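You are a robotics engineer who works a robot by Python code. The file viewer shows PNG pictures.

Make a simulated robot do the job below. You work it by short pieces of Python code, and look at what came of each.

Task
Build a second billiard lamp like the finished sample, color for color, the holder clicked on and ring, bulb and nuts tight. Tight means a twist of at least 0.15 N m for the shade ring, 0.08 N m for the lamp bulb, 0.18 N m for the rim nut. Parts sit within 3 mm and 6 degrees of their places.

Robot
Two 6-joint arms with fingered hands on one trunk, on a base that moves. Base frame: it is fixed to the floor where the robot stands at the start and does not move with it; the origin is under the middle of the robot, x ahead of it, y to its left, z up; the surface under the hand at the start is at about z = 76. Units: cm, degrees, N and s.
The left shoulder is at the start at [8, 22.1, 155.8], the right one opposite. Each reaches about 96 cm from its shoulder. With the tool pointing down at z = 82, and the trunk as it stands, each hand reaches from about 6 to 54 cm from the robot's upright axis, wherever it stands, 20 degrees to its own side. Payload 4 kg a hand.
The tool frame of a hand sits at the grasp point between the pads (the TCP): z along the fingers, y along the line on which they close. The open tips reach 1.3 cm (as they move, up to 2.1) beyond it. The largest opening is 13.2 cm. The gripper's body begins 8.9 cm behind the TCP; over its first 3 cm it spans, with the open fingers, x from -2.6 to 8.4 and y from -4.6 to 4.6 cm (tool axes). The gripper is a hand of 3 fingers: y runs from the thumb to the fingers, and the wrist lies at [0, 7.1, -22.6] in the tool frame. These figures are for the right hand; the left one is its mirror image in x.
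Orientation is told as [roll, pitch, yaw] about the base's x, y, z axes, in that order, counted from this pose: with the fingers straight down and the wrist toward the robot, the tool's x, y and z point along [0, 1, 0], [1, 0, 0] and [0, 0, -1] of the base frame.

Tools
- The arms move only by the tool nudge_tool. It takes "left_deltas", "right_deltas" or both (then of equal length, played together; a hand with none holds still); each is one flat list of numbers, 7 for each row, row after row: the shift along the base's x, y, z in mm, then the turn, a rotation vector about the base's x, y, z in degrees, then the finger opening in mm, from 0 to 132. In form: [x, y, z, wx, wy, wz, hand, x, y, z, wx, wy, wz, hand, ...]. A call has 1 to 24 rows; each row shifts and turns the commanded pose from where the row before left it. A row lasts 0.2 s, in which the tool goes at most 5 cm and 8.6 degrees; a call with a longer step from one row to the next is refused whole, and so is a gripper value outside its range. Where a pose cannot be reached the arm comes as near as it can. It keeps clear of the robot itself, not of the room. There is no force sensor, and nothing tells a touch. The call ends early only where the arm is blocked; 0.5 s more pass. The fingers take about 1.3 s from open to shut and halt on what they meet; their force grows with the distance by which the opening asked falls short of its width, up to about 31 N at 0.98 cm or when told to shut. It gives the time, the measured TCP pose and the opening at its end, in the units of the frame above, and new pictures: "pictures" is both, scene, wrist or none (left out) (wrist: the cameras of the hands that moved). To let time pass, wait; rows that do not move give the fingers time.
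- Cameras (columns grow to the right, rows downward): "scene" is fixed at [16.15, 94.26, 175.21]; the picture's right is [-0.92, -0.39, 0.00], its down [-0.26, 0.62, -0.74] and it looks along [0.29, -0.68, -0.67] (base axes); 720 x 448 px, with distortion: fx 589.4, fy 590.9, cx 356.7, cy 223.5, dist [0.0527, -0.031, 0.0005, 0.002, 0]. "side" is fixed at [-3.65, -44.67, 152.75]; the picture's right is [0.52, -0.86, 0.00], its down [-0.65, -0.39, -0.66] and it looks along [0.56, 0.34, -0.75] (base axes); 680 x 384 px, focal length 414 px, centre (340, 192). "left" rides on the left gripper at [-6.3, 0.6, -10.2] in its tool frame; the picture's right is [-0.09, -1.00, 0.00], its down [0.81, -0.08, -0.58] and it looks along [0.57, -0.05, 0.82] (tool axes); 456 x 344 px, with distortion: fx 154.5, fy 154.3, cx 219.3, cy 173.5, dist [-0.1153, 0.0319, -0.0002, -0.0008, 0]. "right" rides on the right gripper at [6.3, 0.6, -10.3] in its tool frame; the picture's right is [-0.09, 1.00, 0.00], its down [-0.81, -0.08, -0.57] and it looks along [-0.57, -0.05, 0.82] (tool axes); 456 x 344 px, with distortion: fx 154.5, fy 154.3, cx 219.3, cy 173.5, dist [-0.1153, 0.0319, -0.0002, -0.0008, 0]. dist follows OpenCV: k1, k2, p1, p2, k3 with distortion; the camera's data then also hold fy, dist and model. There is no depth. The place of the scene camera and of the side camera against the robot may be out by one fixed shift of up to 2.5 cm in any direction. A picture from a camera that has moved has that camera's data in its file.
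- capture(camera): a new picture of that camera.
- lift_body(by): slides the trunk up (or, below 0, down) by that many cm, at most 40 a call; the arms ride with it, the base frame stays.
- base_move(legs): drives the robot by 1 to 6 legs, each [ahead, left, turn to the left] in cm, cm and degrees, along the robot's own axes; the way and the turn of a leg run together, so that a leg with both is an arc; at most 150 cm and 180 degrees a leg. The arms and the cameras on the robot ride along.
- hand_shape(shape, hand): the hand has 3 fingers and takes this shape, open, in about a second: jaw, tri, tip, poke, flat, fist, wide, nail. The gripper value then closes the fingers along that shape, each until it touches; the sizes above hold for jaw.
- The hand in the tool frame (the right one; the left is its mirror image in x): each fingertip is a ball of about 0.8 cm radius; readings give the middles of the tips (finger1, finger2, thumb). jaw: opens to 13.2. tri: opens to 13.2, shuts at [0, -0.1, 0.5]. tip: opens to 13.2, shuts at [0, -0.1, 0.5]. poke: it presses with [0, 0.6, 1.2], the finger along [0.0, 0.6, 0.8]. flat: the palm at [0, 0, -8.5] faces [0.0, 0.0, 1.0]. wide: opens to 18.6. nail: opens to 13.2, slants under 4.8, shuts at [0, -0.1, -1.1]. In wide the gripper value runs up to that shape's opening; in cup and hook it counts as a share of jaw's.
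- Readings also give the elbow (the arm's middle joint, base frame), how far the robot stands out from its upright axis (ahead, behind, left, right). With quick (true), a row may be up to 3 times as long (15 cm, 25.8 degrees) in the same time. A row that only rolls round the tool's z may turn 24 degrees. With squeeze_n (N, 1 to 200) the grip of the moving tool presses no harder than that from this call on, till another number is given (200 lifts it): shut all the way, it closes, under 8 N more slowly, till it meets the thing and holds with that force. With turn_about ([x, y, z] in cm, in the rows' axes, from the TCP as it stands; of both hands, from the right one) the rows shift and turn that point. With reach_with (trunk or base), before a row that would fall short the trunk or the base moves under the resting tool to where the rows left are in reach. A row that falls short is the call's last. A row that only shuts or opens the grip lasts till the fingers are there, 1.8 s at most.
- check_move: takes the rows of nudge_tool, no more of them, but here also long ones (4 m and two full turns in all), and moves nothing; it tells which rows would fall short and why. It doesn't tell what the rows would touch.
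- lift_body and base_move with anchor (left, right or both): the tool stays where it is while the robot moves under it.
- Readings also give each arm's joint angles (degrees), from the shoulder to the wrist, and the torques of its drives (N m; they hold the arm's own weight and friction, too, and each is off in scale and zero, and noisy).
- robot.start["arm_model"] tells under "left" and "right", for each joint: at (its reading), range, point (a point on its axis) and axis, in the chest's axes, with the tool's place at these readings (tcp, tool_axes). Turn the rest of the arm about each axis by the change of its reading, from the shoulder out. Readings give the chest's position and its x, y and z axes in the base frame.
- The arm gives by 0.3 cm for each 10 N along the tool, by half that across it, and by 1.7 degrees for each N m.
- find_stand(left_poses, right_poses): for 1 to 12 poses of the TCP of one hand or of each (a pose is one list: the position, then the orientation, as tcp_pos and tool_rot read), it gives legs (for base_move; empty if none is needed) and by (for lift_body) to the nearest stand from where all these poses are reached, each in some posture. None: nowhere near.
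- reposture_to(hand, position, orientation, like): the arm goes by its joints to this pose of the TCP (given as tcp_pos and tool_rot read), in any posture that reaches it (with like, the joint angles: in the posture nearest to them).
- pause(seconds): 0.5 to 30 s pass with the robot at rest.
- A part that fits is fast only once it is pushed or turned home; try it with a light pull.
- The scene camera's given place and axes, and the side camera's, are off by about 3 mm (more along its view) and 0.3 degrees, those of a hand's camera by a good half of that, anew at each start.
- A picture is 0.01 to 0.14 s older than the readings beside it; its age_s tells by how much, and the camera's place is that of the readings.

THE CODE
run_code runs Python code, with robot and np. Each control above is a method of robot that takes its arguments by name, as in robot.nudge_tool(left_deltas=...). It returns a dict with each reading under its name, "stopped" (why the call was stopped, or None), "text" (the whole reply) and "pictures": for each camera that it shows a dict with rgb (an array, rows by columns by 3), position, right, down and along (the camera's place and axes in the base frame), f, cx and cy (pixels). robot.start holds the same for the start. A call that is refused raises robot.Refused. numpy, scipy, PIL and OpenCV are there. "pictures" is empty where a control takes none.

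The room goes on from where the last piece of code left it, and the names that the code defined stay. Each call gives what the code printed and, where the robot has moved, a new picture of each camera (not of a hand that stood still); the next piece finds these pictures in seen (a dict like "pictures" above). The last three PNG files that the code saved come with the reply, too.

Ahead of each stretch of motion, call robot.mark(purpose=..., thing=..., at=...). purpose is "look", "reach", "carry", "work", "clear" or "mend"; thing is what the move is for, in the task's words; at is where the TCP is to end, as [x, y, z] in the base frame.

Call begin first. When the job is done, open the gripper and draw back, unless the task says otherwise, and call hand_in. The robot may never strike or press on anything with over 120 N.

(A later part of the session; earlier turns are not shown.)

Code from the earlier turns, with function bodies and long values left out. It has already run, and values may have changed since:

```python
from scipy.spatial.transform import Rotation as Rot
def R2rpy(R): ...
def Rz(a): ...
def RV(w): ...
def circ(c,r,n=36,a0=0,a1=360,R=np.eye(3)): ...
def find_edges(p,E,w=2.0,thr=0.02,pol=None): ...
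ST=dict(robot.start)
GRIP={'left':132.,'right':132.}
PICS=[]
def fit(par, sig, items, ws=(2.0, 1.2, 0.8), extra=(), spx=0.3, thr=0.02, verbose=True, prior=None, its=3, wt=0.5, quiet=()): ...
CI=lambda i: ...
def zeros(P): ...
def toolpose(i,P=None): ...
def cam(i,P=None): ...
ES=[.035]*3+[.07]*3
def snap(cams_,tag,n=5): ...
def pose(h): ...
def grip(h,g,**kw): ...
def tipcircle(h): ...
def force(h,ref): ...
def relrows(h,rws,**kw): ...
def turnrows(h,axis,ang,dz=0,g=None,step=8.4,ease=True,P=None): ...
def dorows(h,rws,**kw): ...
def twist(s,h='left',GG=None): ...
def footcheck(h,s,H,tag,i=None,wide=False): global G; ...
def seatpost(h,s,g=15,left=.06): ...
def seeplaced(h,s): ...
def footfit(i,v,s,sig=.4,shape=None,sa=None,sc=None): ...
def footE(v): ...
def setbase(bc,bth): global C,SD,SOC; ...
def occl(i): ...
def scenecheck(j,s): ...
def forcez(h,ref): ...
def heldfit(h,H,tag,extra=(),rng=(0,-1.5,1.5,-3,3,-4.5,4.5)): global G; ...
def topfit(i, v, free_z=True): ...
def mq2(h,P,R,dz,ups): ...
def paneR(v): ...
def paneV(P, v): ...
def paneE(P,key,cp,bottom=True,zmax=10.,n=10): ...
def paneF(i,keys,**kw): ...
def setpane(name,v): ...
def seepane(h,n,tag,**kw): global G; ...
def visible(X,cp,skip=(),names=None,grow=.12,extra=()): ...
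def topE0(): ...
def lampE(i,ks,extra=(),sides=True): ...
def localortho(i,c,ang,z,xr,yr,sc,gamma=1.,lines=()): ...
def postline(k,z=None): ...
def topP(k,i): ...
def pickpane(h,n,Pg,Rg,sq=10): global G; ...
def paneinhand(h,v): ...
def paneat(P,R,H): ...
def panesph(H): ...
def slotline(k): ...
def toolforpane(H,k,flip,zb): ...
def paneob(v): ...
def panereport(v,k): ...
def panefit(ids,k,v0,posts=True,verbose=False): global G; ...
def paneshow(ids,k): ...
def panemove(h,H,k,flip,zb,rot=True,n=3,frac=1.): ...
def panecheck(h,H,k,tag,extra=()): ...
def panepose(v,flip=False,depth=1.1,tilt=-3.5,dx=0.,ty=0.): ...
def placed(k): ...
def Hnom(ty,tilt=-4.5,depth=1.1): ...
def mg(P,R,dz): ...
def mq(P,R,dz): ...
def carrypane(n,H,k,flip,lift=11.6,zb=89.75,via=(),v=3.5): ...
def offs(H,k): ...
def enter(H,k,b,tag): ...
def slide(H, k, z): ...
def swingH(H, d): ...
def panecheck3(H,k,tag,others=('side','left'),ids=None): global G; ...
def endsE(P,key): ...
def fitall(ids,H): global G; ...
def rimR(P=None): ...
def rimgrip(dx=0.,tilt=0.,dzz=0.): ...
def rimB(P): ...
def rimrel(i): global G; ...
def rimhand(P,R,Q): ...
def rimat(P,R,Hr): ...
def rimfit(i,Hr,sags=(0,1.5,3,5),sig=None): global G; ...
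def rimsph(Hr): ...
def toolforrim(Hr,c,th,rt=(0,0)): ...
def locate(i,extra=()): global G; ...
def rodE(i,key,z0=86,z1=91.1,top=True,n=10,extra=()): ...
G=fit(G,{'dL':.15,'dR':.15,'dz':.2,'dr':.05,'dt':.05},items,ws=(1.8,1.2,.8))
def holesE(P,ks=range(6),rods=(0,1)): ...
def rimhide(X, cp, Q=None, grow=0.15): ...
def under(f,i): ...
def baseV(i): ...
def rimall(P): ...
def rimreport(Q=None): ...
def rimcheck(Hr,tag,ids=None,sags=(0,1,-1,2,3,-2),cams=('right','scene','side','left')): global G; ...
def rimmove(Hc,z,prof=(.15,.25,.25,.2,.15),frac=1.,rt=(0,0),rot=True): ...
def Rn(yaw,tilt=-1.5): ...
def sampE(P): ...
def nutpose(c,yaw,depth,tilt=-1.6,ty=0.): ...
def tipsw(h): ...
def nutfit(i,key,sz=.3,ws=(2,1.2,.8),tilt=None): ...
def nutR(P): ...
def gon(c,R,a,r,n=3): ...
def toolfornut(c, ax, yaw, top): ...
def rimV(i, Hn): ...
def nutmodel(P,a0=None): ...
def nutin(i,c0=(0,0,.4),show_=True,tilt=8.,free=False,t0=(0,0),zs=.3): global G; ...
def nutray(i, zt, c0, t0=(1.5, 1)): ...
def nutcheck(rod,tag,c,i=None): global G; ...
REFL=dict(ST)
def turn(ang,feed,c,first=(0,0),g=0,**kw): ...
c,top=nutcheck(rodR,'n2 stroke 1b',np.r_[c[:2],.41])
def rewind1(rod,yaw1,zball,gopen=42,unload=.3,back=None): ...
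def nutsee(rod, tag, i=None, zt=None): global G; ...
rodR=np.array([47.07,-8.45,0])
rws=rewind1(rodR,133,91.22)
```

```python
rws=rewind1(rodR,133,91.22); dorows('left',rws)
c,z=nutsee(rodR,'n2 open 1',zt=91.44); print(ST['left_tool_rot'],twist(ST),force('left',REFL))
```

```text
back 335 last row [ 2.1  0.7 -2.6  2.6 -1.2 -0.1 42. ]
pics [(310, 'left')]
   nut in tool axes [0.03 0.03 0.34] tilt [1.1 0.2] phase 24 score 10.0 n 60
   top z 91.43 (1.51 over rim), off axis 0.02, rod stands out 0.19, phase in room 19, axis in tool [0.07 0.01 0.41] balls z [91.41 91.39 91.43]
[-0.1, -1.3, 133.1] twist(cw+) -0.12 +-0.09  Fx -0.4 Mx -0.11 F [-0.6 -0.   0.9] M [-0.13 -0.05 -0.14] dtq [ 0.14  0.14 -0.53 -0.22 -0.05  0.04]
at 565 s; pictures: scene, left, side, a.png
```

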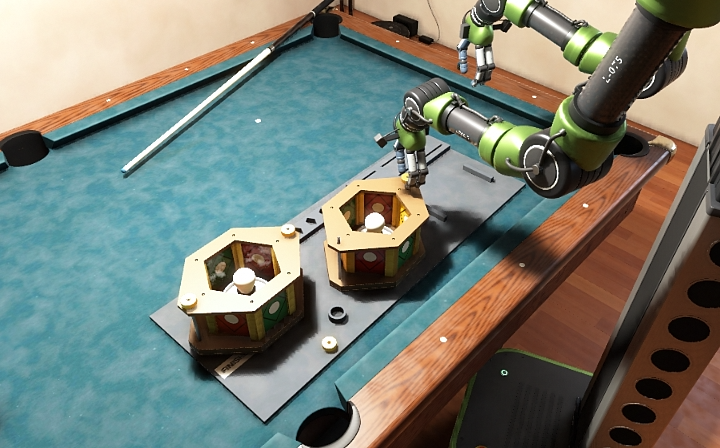

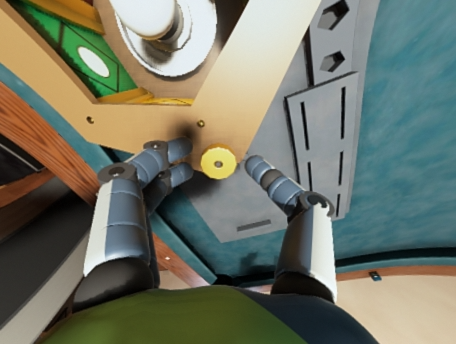

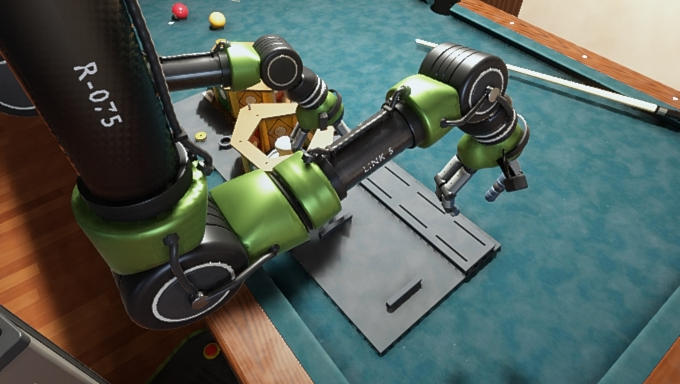

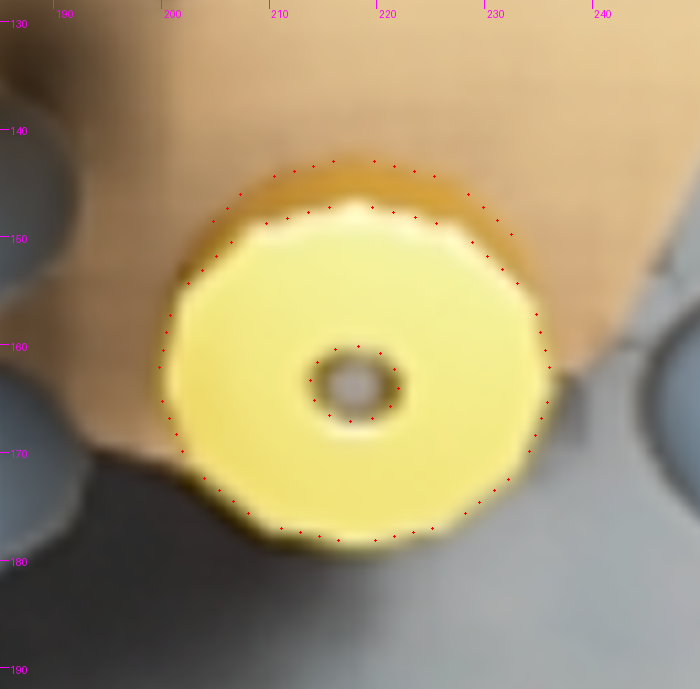

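```python
relrows('left',[[0,0,-1.9,0,0,0,42]]); grip('left',0,squeeze_n=10)
c,z=nutsee(rodR,'n2 regrip 1',zt=91.43); print(twist(ST),tipcircle('left'))
turn(-335,-.08,c)
c,z=nutsee(rodR,'n2 stroke 2',zt=91.35)
```

```text
left width 2.16 tips [[-1.14, 1.71, 0.54], [1.21, 1.79, 0.49], [-0.07, -2.11, 0.42]] tcp [47.05, -8.45, 91.57] [-0.1, -1.4, 133.0]
pics [(311, 'left')]
   nut in tool axes [0.05 0.03 0.18] tilt [1.5 0.5] phase 22 score 7.3 n 42
   top z 91.46 (1.53 over rim), off axis 0.01, rod stands out 0.19, phase in room 21, axis in tool [0.05 0.04 0.19] balls z [91.15 91.2  91.18]
twist(cw+) -0.05 +-0.09  Fx 0.2 Mx -0.37 (array([ 0.09, -0.  ]), 1.31)
True [47.24 -8.36 91.65] [-0.3, -1.6, 158.1] 2.1 twist(cw+) -0.02 +-0.08  Fx -2.2 Mx 0.11 [-40.3, 9.1, 0.0, 74.4, -15.7, -47.5, -154.8]
pics [(312, 'left')]
   nut in tool axes [0.12 0.09 0.27] tilt [ 1.3 -0.2] phase 24 score 5.6 n 36
   top z 91.35 (1.42 over rim), off axis 0.00, rod stands out 0.24, phase in room 14, axis in tool [0.14 0.09 0.31] balls z [91.22 91.21 91.19]
at 577 s; pictures: scene, left, side, a.png
```

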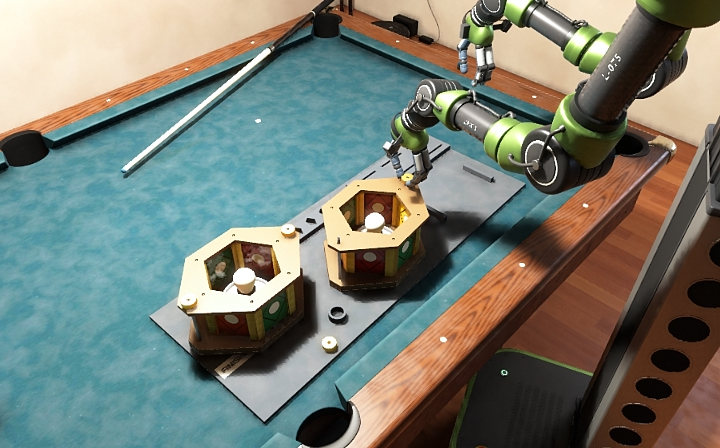

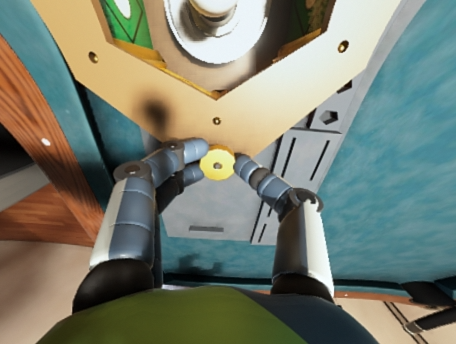

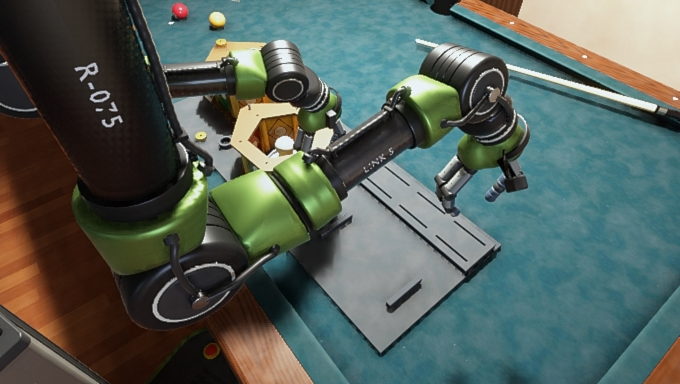

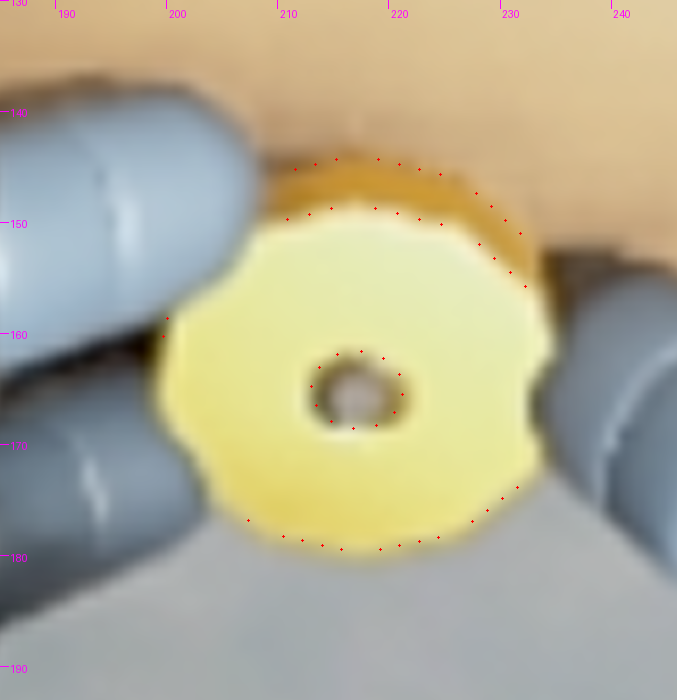

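```python
rws=rewind1(rodR,133,91.14,unload=.12); dorows('left',rws)
c,z=nutsee(rodR,'n2 open 2',zt=91.35); P_,R_=toolpose(len(PICS)-1); zb=(np.array(ST['left_fingertips'])@R_.T+P_)[:,2].mean()
d=R_@(c-[0,.03,c[2]]); dzz=91.14-zb; print(d.round(2),dzz)
if np.linalg.norm(d[:2])>.13 or abs(dzz)>.08: relrows('left',[[d[0]*8,d[1]*8,dzz*10,0,0,0,42]])
grip('left',0,squeeze_n=10)
c,z=nutsee(rodR,'n2 regrip 2',zt=91.35); print(twist(ST),tipcircle('left'))
turn(-110,-.02,c)
c,z=nutsee(rodR,'n2 stroke 3a',zt=91.3)
```

```text
back 335 last row [-1.  -1.4 -2.2  0.2 -0.4 -0.  42. ]
pics [(313, 'left')]
   nut in tool axes [-0.09 -0.06  0.29] tilt [ 1.  -0.2] phase 28 score 9.9 n 58
   top z 91.36 (1.44 over rim), off axis 0.01, rod stands out 0.19, phase in room 15, axis in tool [-0.04 -0.06  0.38] balls z [91.4  91.31 91.31]
[ 0.09 -0.04 -0.  ] -0.19800558718063144
  left width 2.14 tips [[-1.17, 1.78, 0.46], [1.13, 1.58, 0.48], [0.0, -2.0, 0.35]] tcp [47.09, -8.53, 91.35] [0.3, -1.4, 132.9]
pics [(314, 'left')]
   nut in tool axes [-0.1   0.03  0.03] tilt [1.4 0. ] phase 28 score 7.4 n 45
   top z 91.36 (1.43 over rim), off axis 0.01, rod stands out 0.24, phase in room 15, axis in tool [-0.05  0.03  0.11] balls z [91.05 91.04 91.07]
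twist(cw+) -0.05 +-0.09  Fx -0.1 Mx -0.18 (array([-0.16,  0.02]), 1.23)
True [47.05 -8.37 91.39] [0.1, -1.1, 22.8] 2.12 twist(cw+) 0.05 +-0.06  Fx -0.7 Mx -0.40 [-31.7, 28.0, 0.0, 46.1, 31.1, -97.9, 52.3]
pics [(315, 'left')]
   nut in tool axes [-0.    0.01  0.14] tilt [1.9 0.1] phase 22 score 3.5 n 33
   top z 91.37 (1.44 over rim), off axis 0.02, rod stands out 0.14, phase in room 1, axis in tool [-0.02  0.03  0.11] balls z [90.99 91.04 91.09]
at 587 s; pictures: scene, left, side, a.png
```

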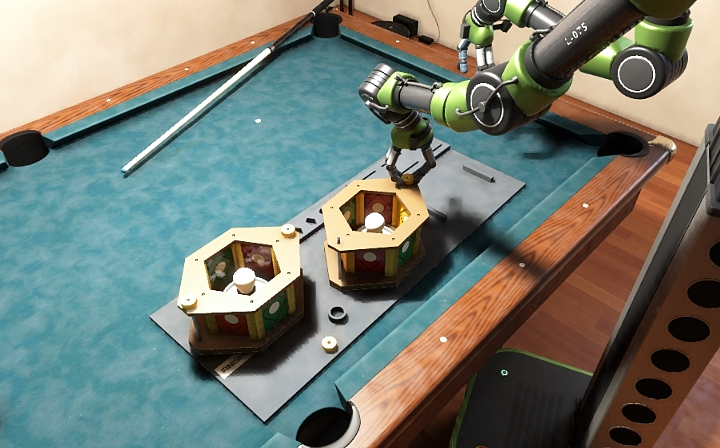

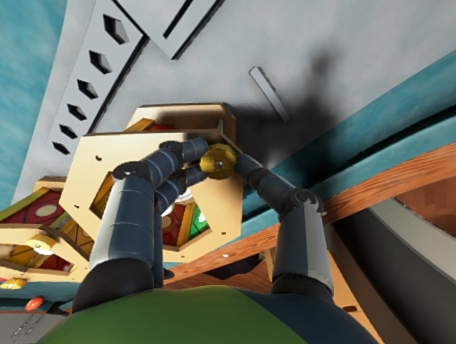

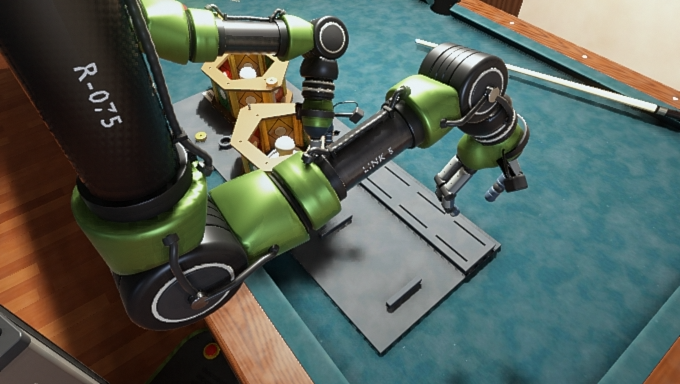

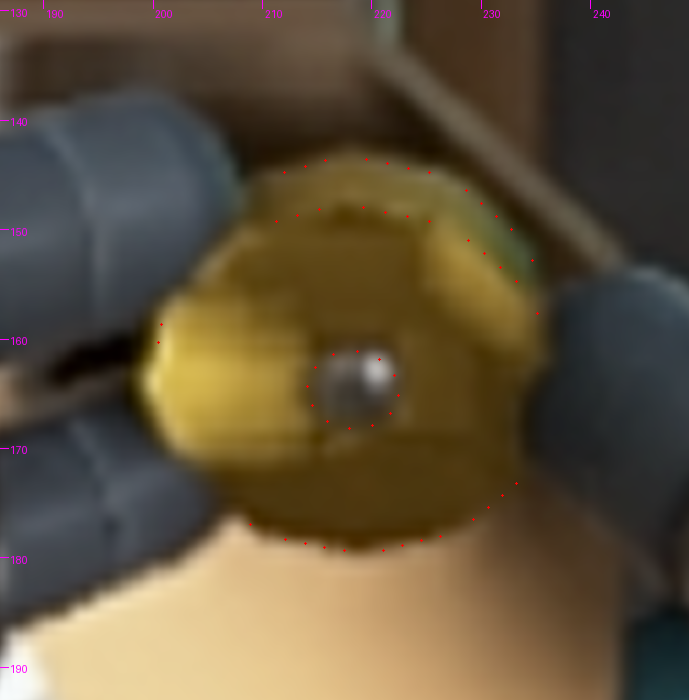

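```python
P,R=pose('left'); rws=turnrows('left',P+R@c,-110,dz=0,g=0); rws[0][2]+=.9; dorows('left',rws); print(pose('left')[0],ST['left_tool_rot'],twist(ST))
c,z=nutsee(rodR,'n2 stroke 3b',zt=91.3)
turn(-115,0,c)
c,z=nutsee(rodR,'n2 stroke 3c',zt=91.27)
```

```text
[47.11 -8.23 91.34] [-0.2, -1.2, -86.8] twist(cw+) 0.02 +-0.06  Fx -0.6 Mx -0.12
pics [(316, 'left')]
   nut in tool axes [-0.08  0.04  0.1 ] tilt [ 1.5 -1.1] phase 26 score 4.5 n 36
   top z 91.34 (1.41 over rim), off axis 0.02, rod stands out 0.12, phase in room 7, axis in tool [-0.05  0.06  0.16] balls z [91.01 91.04 91.1 ]
True [47.11 -8.51 91.57] [0.4, -1.5, 157.8] 2.11 twist(cw+) -0.07 +-0.08  Fx 1.4 Mx -0.15 [-40.3, 8.8, 0.0, 74.6, -15.1, -46.9, -155.0]
pics [(317, 'left')]
   nut in tool axes [-0.06  0.02  0.27] tilt [ 1.2 -0.4] phase 23 score 5.9 n 37
   top z 91.26 (1.34 over rim), off axis 0.03, rod stands out 0.32, phase in room 15, axis in tool [-0.04  0.05  0.3 ] balls z [91.22 91.13 91.17]
at 594 s; pictures: scene, left, side, a.png
```

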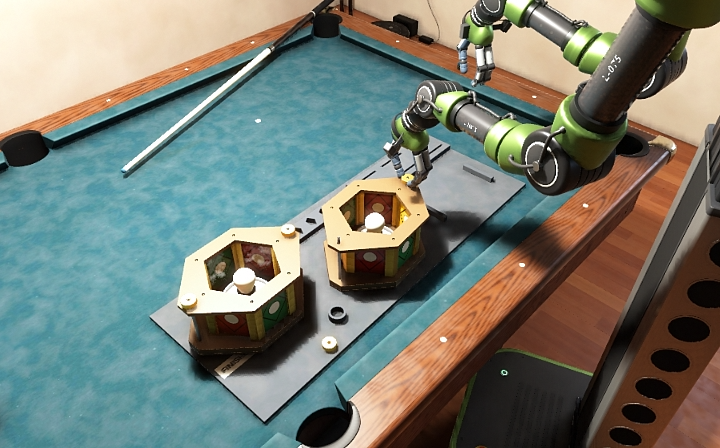

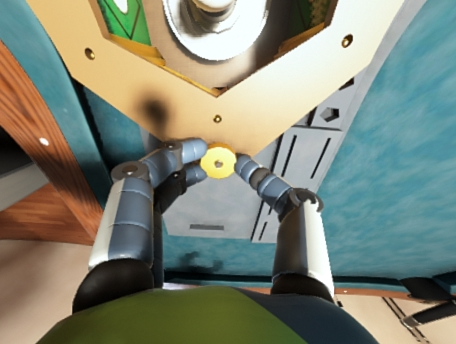

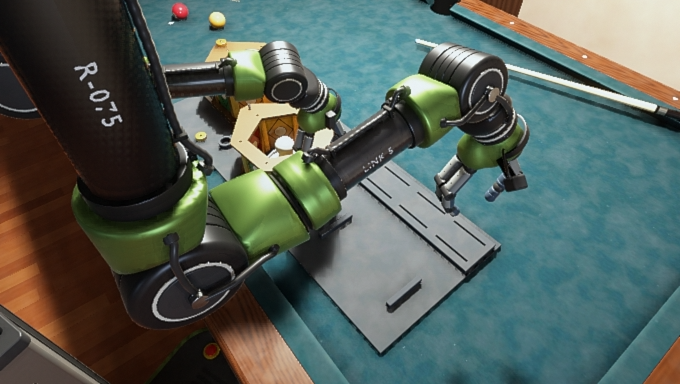

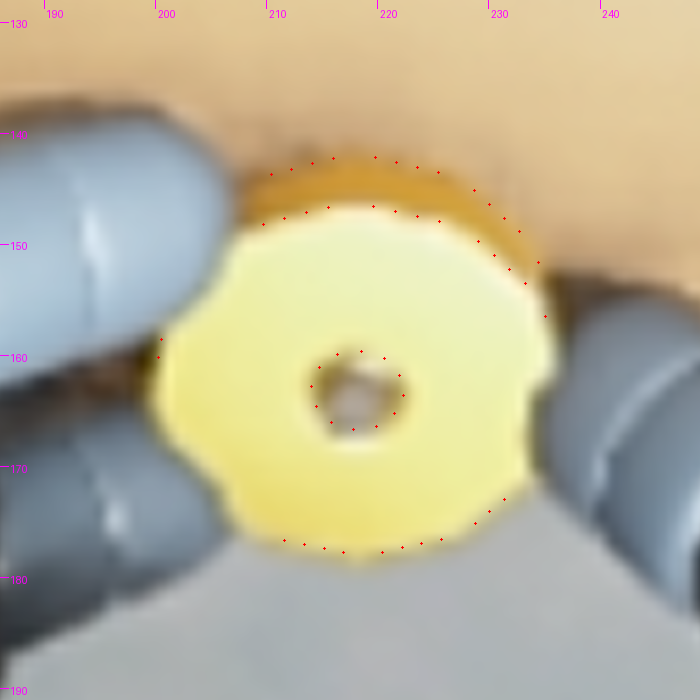

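```python
rws=rewind1(rodR,133,91.03,unload=.08); dorows('left',rws)
c,z=nutsee(rodR,'n2 open 3',zt=91.26); P_,R_=toolpose(len(PICS)-1); zb=(np.array(ST['left_fingertips'])@R_.T+P_)[:,2].mean()
d=R_@(c-[0,.03,c[2]]); dzz=91.13-zb; print(d.round(2),dzz)
if np.linalg.norm(d[:2])>.13 or abs(dzz)>.1: relrows('left',[[d[0]*8,d[1]*8,dzz*8,0,0,0,42]])
grip('left',0,squeeze_n=15)
c,z=nutsee(rodR,'n2 regrip 3',zt=91.26); print(twist(ST),tipcircle('left'))
def tw(): return float(twist(ST).split()[1])
for n_,a in enumerate((-70,-50,-50)):
    turn(a,0,c); c,z=nutsee(rodR,'n2 stroke 4.%d'%n_,zt=91.22)
    if tw()>.14: break
```

```text
back 335 last row [ 0.1  0.2 -2.4  1.  -0.4 -0.  42. ]
pics [(318, 'left')]
   nut in tool axes [-0.09  0.    0.33] tilt [1.  0.8] phase 27 score 10.7 n 60
   top z 91.29 (1.36 over rim), off axis 0.00, rod stands out 0.28, phase in room 16, axis in tool [-0.08 -0.    0.35] balls z [91.19 91.18 91.2 ]
[ 0.08  0.03 -0.  ] -0.059826054941993334
  left width 2.35 tips [[-1.23, 1.67, 0.48], [1.18, 1.6, 0.52], [-0.03, -2.09, 0.33]] tcp [46.96, -8.53, 91.57] [0.1, -1.4, 132.8]
pics [(319, 'left')]
   nut in tool axes [-0.08 -0.02  0.32] tilt [1.3 1.1] phase 27 score 6.7 n 41
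   top z 91.28 (1.35 over rim), off axis 0.02, rod stands out 0.28, phase in room 15, axis in tool [-0.08  0.    0.33] balls z [91.16 91.13 91.22]
twist(cw+) 0.10 +-0.09  Fx -0.6 Mx 0.16 (array([-0.07, -0.03]), 1.26)
True [46.9  -8.23 91.42] [-0.2, -1.4, 63.2] 2.32 twist(cw+) 0.14 +-0.06  Fx -1.3 Mx 0.61 [-30.5, 18.1, 0.0, 61.6, 39.3, -79.5, 86.2]
pics [(320, 'left')]
   nut in tool axes [-0.17  0.    0.22] tilt [1.6 0.1] phase 23 score 6.0 n 39
   top z 91.29 (1.36 over rim), off axis 0.12, rod stands out 0.27, phase in room 10, axis in tool [-0.18 -0.12  0.2 ] balls z [91.06 91.05 91.11]
True [47.05 -8.19 91.44] [-0.4, -1.2, 13.1] 2.33 twist(cw+) -0.10 +-0.06  Fx -2.1 Mx -0.09 [-32.3, 29.8, 0.0, 43.2, 27.2, -100.8, 43.9]
pics [(321, 'left')]
   nut in tool axes [-0.15 -0.05  0.24] tilt [ 2. -0.] phase 20 score 3.8 n 36
   top z 91.29 (1.36 over rim), off axis 0.01, rod stands out 0.10, phase in room 23, axis in tool [-0.14 -0.04  0.25] balls z [91.1  91.17 91.17]
True [47.27 -8.33 91.49] [-0.2, -1.1, -36.8] 2.28 twist(cw+) -0.10 +-0.07  Fx -2.5 Mx -0.46 [-37.6, 38.4, 0.0, 27.9, 0.8, -105.0, 0.7]
pics [(322, 'left')]
   nut in tool axes [-0.14 -0.09  0.29] tilt [ 1.6 -0.6] phase 23 score 5.6 n 42
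   top z 91.28 (1.35 over rim), off axis 0.01, rod stands out 0.30, phase in room 1, axis in tool [-0.17 -0.1   0.25] balls z [91.09 91.05 91.16]
at 608 s; pictures: scene, left, side, a.png
```

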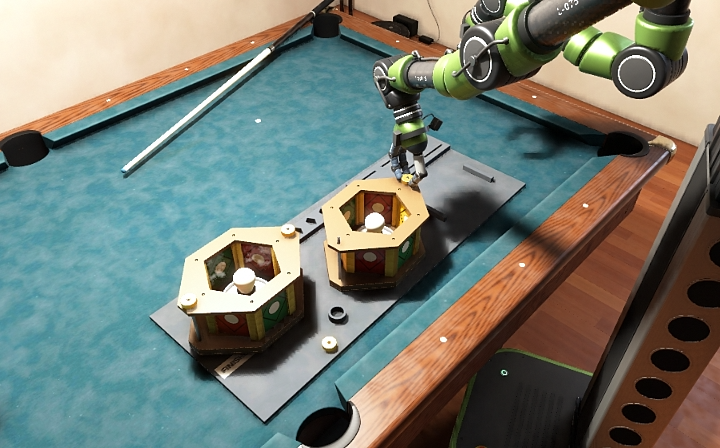

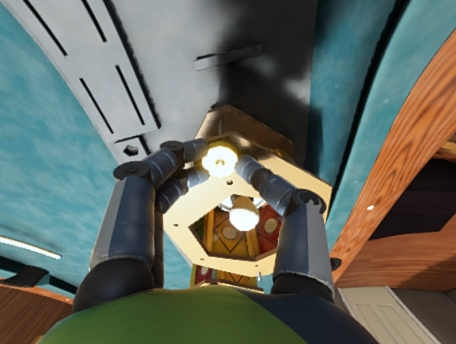

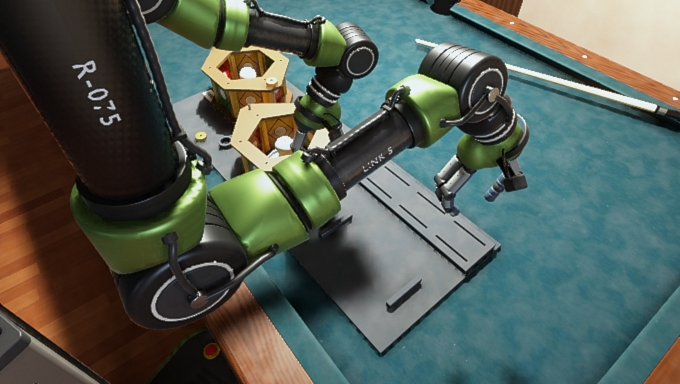

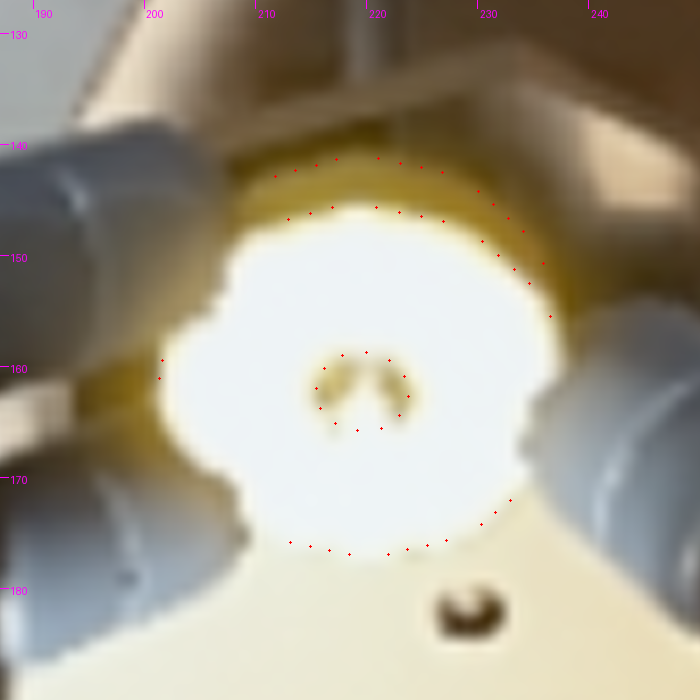

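```python
for n_,a in enumerate((-55,-55,-55)):
    turn(a,0,c); c,z=nutsee(rodR,'n2 stroke 4.%d'%(n_+3),zt=91.2)
    if tw()>.16: break
```

```text
True [47.3  -8.65 91.46] [-0.2, -1.4, -92.0] 2.27 twist(cw+) -0.05 +-0.06  Fx -0.6 Mx -0.44 [-43.6, 30.4, 0.0, 42.3, -28.1, -99.4, -46.4]
pics [(323, 'left')]
   nut in tool axes [-0.21 -0.13  0.25] tilt [ 1.6 -1.2] phase 22 score 5.3 n 42
   top z 91.26 (1.34 over rim), off axis 0.00, rod stands out 0.26, phase in room 6, axis in tool [-0.2  -0.12  0.27] balls z [91.1  91.12 91.19]
True [47.06 -8.62 91.47] [-0.3, -1.6, -146.8] 2.22 twist(cw+) 0.09 +-0.06  Fx 0.6 Mx 0.07 [-45.6, 17.5, 0.0, 62.6, -39.1, -75.5, -92.8]
pics [(324, 'left')]
   nut in tool axes [-0.22 -0.13  0.3 ] tilt [ 1.8 -0.6] phase 24 score 3.9 n 31
   top z 91.30 (1.37 over rim), off axis 0.04, rod stands out 0.28, phase in room 10, axis in tool [-0.23 -0.08  0.27] balls z [91.21 91.15 91.22]
True [47.1  -8.61 91.6 ] [-0.2, -1.5, 158.0] 2.19 twist(cw+) 0.05 +-0.08  Fx 0.4 Mx 0.51 [-40.9, 9.3, 0.0, 73.8, -16.3, -47.4, -153.9]
pics [(325, 'left')]
   nut in tool axes [-0.29 -0.01  0.34] tilt [ 1.1 -0.2] phase 22 score 6.8 n 41
   top z 91.19 (1.26 over rim), off axis 0.03, rod stands out 0.36, phase in room 16, axis in tool [-0.24  0.01  0.41] balls z [91.2  91.19 91.3 ]
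at 614 s; pictures: scene, left, side, a.png
```

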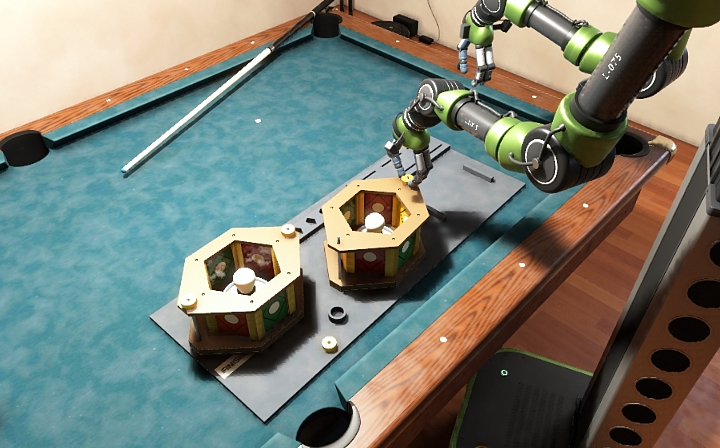

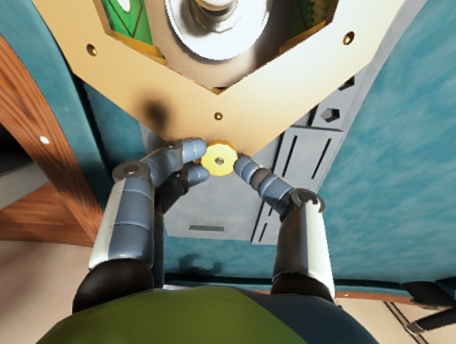

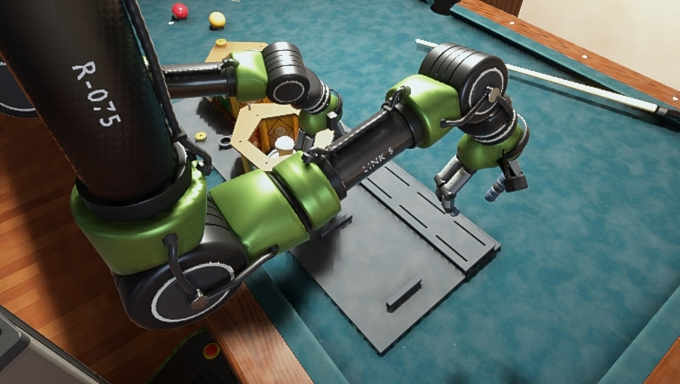

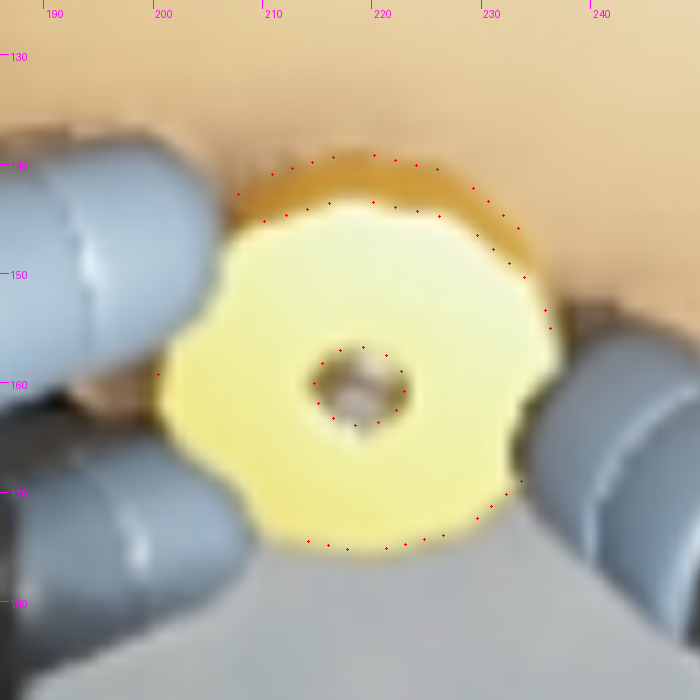

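```python
rws=rewind1(rodR,105,90.98,unload=.08); dorows('left',rws)
c,z=nutsee(rodR,'n2 open 4',zt=91.2); P_,R_=toolpose(len(PICS)-1); zb=(np.array(ST['left_fingertips'])@R_.T+P_)[:,2].mean()
d=R_@(c-[0,.03,c[2]]); dzz=91.08-zb; print(d.round(2),dzz,twist(ST))
if np.linalg.norm(d[:2])>.13 or abs(dzz)>.08: relrows('left',[[d[0]*8,d[1]*8,dzz*8,0,0,0,42]])
grip('left',0,squeeze_n=18)
c,z=nutsee(rodR,'n2 regrip 4',zt=91.2); print(twist(ST),tipcircle('left'))
for n_,a in enumerate((-24,-24,-24)):
    turn(a,0,c); c,z=nutsee(rodR,'n2 stroke 5.%d'%n_,zt=91.18)
    if tw()>.25: break
```

```text
back 307 last row [ 0.9  1.8 -3.3  0.6 -1.  -0.  42. ]
pics [(326, 'left')]
   nut in tool axes [0.27 0.07 0.63] tilt [ 1.1 -1.2] phase 24 score 6.8 n 54
   top z 91.24 (1.31 over rim), off axis 0.03, rod stands out 0.28, phase in room 21, axis in tool [0.26 0.04 0.62] balls z [91.25 91.24 91.56]
[ 0.2   0.18 -0.  ] -0.2690516737181241 twist(cw+) 0.02 +-0.06  Fx -0.4 Mx -0.03
  left width 1.97 tips [[-1.21, 1.69, 0.5], [1.13, 1.89, 0.55], [-0.03, -1.84, 0.41]] tcp [46.78, -8.5, 91.63] [-0.3, 1.5, -45.1]
pics [(327, 'left')]
   nut in tool axes [0.13 0.19 0.4 ] tilt [ 1.2 -1.1] phase 25 score 4.4 n 36
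   top z 91.21 (1.29 over rim), off axis 0.03, rod stands out -0.17, phase in room 20, axis in tool [0.18 0.15 0.48] balls z [91.16 91.09 91.34]
twist(cw+) 0.06 +-0.06  Fx 2.1 Mx -0.17 (array([0.1 , 0.17]), 1.21)
True [46.94 -8.45 91.58] [0.0, 2.0, -68.8] 2.0 twist(cw+) 0.16 +-0.06  Fx 3.4 Mx -0.23 [-42.2, 39.0, 0.0, 26.4, -17.8, -103.4, -24.8]
pics [(328, 'left')]
   nut in tool axes [0.15 0.15 0.41] tilt [ 1.3 -1. ] phase 1 score 4.0 n 31
   top z 91.22 (1.29 over rim), off axis 0.01, rod stands out 0.26, phase in room 20, axis in tool [0.18 0.14 0.46] balls z [91.12 91.07 91.34]
True [46.73 -8.23 91.71] [-0.7, 1.8, -92.8] 2.0 twist(cw+) 0.10 +-0.06  Fx 3.0 Mx 0.21 [-44.6, 31.8, 0.0, 39.5, -30.0, -100.8, -46.2]
pics [(329, 'left')]
   nut in tool axes [0.22 0.15 0.54] tilt [ 1.  -0.4] phase 25 score 3.9 n 35
   top z 91.20 (1.27 over rim), off axis 0.00, rod stands out -0.18, phase in room 3, axis in tool [0.21 0.16 0.52] balls z [91.19 91.1  91.37]
True [46.94 -8.19 91.7 ] [-0.7, 1.8, -117.1] 2.0 twist(cw+) 0.07 +-0.06  Fx 3.8 Mx 0.94 [-46.3, 24.8, 0.0, 51.1, -38.8, -92.2, -66.8]
pics [(330, 'left')]
   nut in tool axes [0.2  0.16 0.5 ] tilt [ 1.  -0.5] phase 26 score 4.4 n 30
   top z 91.20 (1.27 over rim), off axis 0.01, rod stands out -0.20, phase in room 7, axis in tool [0.21 0.17 0.51] balls z [91.18 91.1  91.46]
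at 624 s; pictures: scene, left, side, a.png
```

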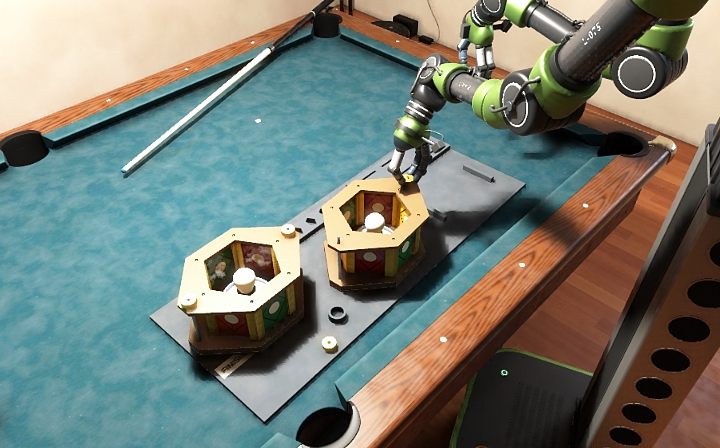

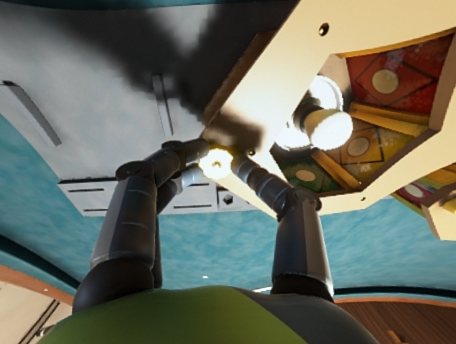

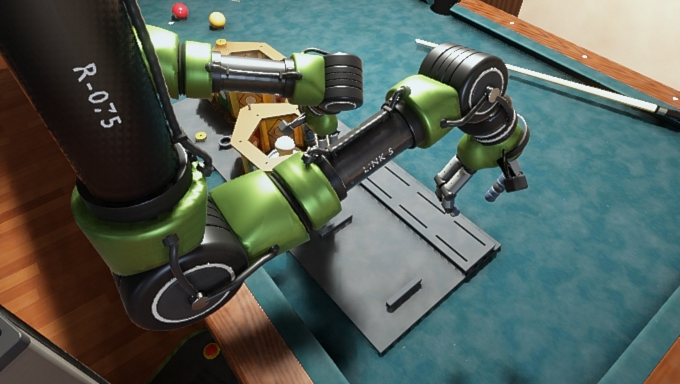

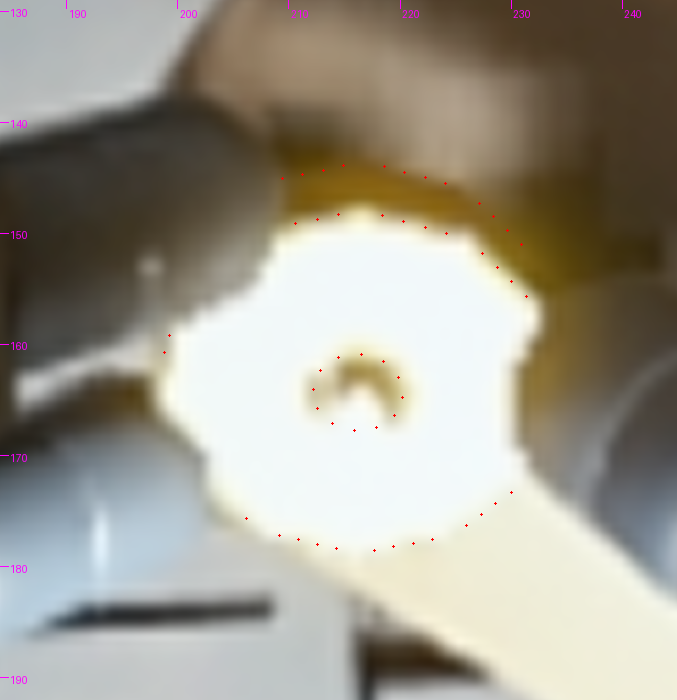

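```python
def rewind2(rod,yaw1,zball,zax,gopen=42,unload=.05,up=.15,tilt=-1.6):
    P,R=pose('left'); y0=R2rpy(R)[2]; back=(yaw1-y0)%360
    a=-R[:,2]; rv=np.cross(a,zax); w0=np.degrees(rv); R0_=RV(w0)@R; z=-R0_[:,2]
    n=int(np.ceil(back/22+1)); wts=np.ones(n); wts[0]=wts[-1]=.5
    Rt=Rn(yaw1,tilt); Pt=np.r_[rod[:2],zball]-Rt@[0,.05,.45]; c0=(np.r_[rod[:2],0]-P*[1,1,0])*10*.7
    rws=[[0,0,unload*10,0,0,0,gopen],[c0[0],c0[1],up*10]+list(w0)+[gopen]]
    for w_ in wts: rws.append([0,0,0]+list(z*back*w_/wts.sum())+[gopen])
    R1=RV(z*back)@R0_; dw=np.degrees(Rot.from_matrix(Rt@R1.T).as_rotvec()); d=(Pt-P-[0,0,up])*10-c0
    rws.append(list(d)+list(dw)+[gopen]); t=robot.check_move(left_deltas=[float(x) for r_ in rws for x in r_])['text']
    print('back %.0f'%back,'last row',np.round(rws[-1],1),t.split('\n')[0]); return rws if t.startswith('every row') else None
def centre(rod,zt,tag,zb1):
    c,z=nutsee(rod,tag,zt=zt); P_,R_=toolpose(len(PICS)-1); zb=(np.array(ST['left_fingertips'])@R_.T+P_)[:,2].mean()
    d=R_@(c-[0,.03,c[2]]); dzz=zb1-zb; print('   to centre',d.round(2),'%.2f'%dzz,ST['left_tool_rot'],twist(ST))
    if np.linalg.norm(d[:2])>.13 or abs(dzz)>.08: relrows('left',[[d[0]*8,d[1]*8,dzz*8,0,0,0,GRIP['left']]])
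zax=-Rn(-38,-.8)[:,2]
rws=rewind2(rodR,110,91.0,zax,tilt=-2.2)
if rws:
    dorows('left',rws); print(ST['text'][:200])
    if abs(ST['left_tool_rot'][2]-110)<2:
        centre(rodR,91.2,'n2 open 5',91.07); grip('left',0,squeeze_n=18)
        c,z=nutsee(rodR,'n2 regrip 5',zt=91.2); print(twist(ST),tipcircle('left'))
```

```text
back 227 last row [ 0.6 -1.3 -4.3  2.6  1.4  0.  42. ] every row is in reach
clock: 628.5
left_tcp_pos: [47.16, -8.48, 91.28]
left_tool_rot: [0.6, -2.1, 110.2]
left_width: 4.17
left_shape: jaw
left_fingertips: [[-1.23, 2.96, 0.61], [1.25, 2.88, 0.58], [-0.01, -2.97, 0.43]]
lef
pics [(331, 'left')]
   nut in tool axes [0.06 0.13 0.16] tilt [ 1.3 -0.6] phase 12 score 6.9 n 51
   top z 91.16 (1.23 over rim), off axis 0.08, rod stands out 0.26, phase in room 9, axis in tool [0.12 0.04 0.26] balls z [90.9  90.96 90.87]
   to centre [-0.12 -0.03  0.  ] 0.16 [0.6, -2.1, 110.2] twist(cw+) 0.03 +-0.07  Fx 0.2 Mx -0.05
  left width 2.36 tips [[-1.22, 1.69, 0.46], [1.15, 1.9, 0.53], [0.03, -2.03, 0.35]] tcp [47.14, -8.46, 91.57] [0.5, -2.1, 110.1]
pics [(332, 'left')]
   nut in tool axes [0.06 0.08 0.4 ] tilt [ 1.9 -0.2] phase 10 score 5.3 n 42
   top z 91.19 (1.26 over rim), off axis 0.00, rod stands out 0.26, phase in room 10, axis in tool [0.1  0.07 0.46] balls z [91.23 91.19 91.22]
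twist(cw+) 0.03 +-0.07  Fx 0.5 Mx 0.11 (array([0.12, 0.07]), 1.3)
at 630 s; pictures: scene, left, side, a.png
```

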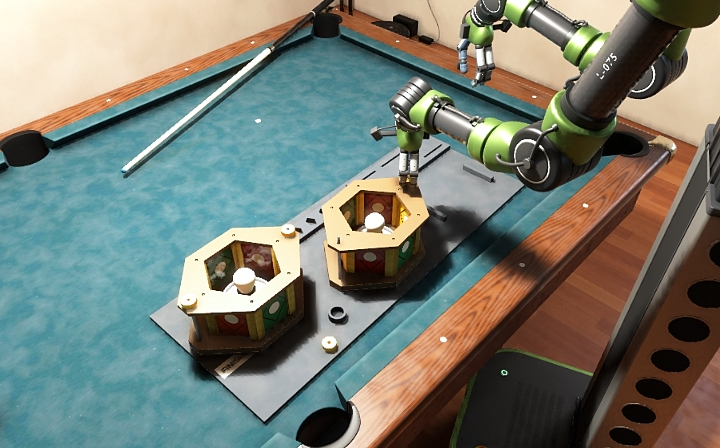

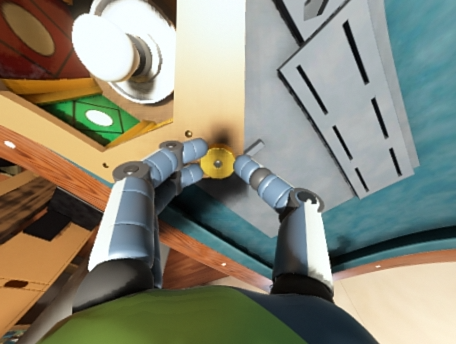

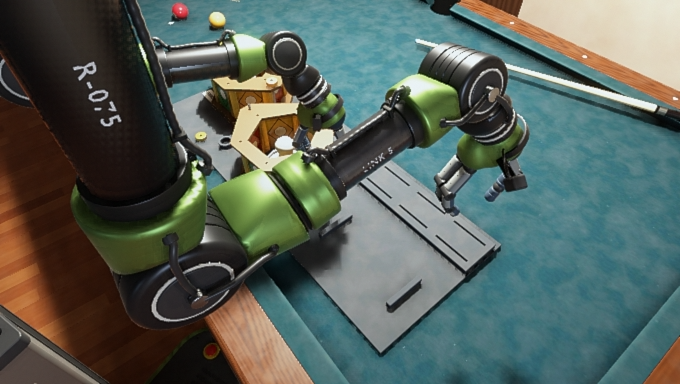

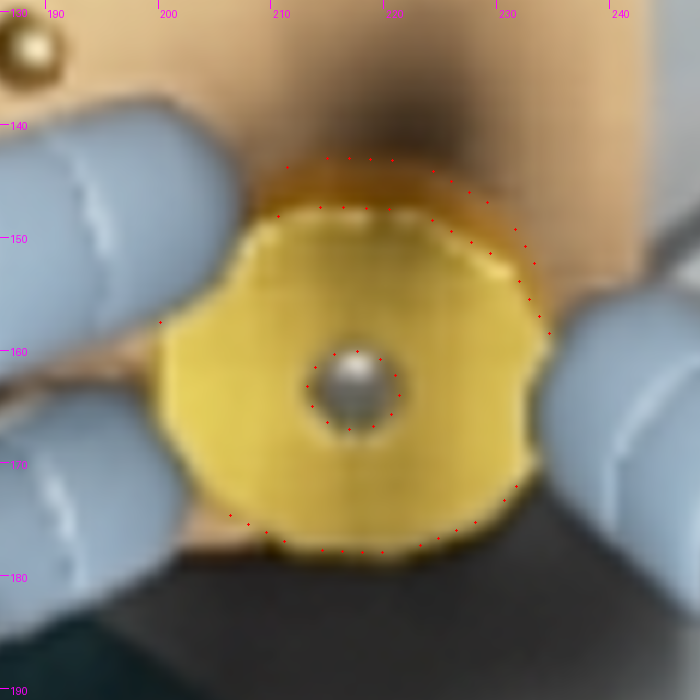

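```python
for n_,a in enumerate((-24,-24,-24,-24)):
    turn(a,-.08 if n_==0 else 0,c); c,z=nutsee(rodR,'n2 stroke 6.%d'%n_,zt=91.18)
    if tw()>.25: break
```

```text
True [47.18 -8.62 91.57] [0.2, -2.5, 85.9] 2.24 twist(cw+) 0.14 +-0.06  Fx 3.2 Mx 0.58 [-31.9, 14.6, 0.0, 67.2, 36.0, -66.8, 107.8]
pics [(333, 'left')]
   nut in tool axes [0.06 0.16 0.41] tilt [ 2. -0.] phase 13 score 6.0 n 33
   top z 91.14 (1.21 over rim), off axis 0.00, rod stands out 0.34, phase in room 13, axis in tool [0.11 0.15 0.51] balls z [91.19 91.22 91.31]
True [47.   -8.61 91.48] [0.4, -2.3, 61.9] 2.25 twist(cw+) 0.06 +-0.06  Fx 2.6 Mx 0.87 [-31.1, 19.1, 0.0, 60.7, 38.3, -80.2, 86.3]
pics [(334, 'left')]
   nut in tool axes [0.02 0.21 0.32] tilt [ 1.7 -0.3] phase 15 score 4.1 n 32
   top z 91.19 (1.27 over rim), off axis 0.02, rod stands out 0.17, phase in room 17, axis in tool [0.07 0.19 0.4 ] balls z [91.14 91.17 91.26]
True [46.98 -8.55 91.49] [0.2, -2.6, 38.0] 2.26 twist(cw+) 0.02 +-0.06  Fx 1.5 Mx 0.85 [-31.7, 23.8, 0.0, 53.5, 34.8, -91.8, 66.3]
pics [(335, 'left')]
   nut in tool axes [0.04 0.19 0.34] tilt [ 1.9 -1. ] phase 9 score 3.2 n 34
   top z 91.19 (1.26 over rim), off axis 0.02, rod stands out 0.36, phase in room 29, axis in tool [0.08 0.17 0.4 ] balls z [91.12 91.16 91.25]
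True [46.84 -8.6  91.57] [0.6, -2.4, 14.0] 2.25 twist(cw+) -0.05 +-0.06  Fx -0.1 Mx 0.73 [-33.2, 28.9, 0.0, 45.3, 26.8, -100.6, 46.1]
pics [(336, 'left')]
   nut in tool axes [0.06 0.21 0.35] tilt [ 2.3 -0.5] phase 12 score 4.9 n 33
   top z 91.22 (1.29 over rim), off axis 0.01, rod stands out -0.18, phase in room 2, axis in tool [0.07 0.2  0.35] balls z [91.1  91.15 91.23]
at 636 s; pictures: scene, left, side, a.png
```

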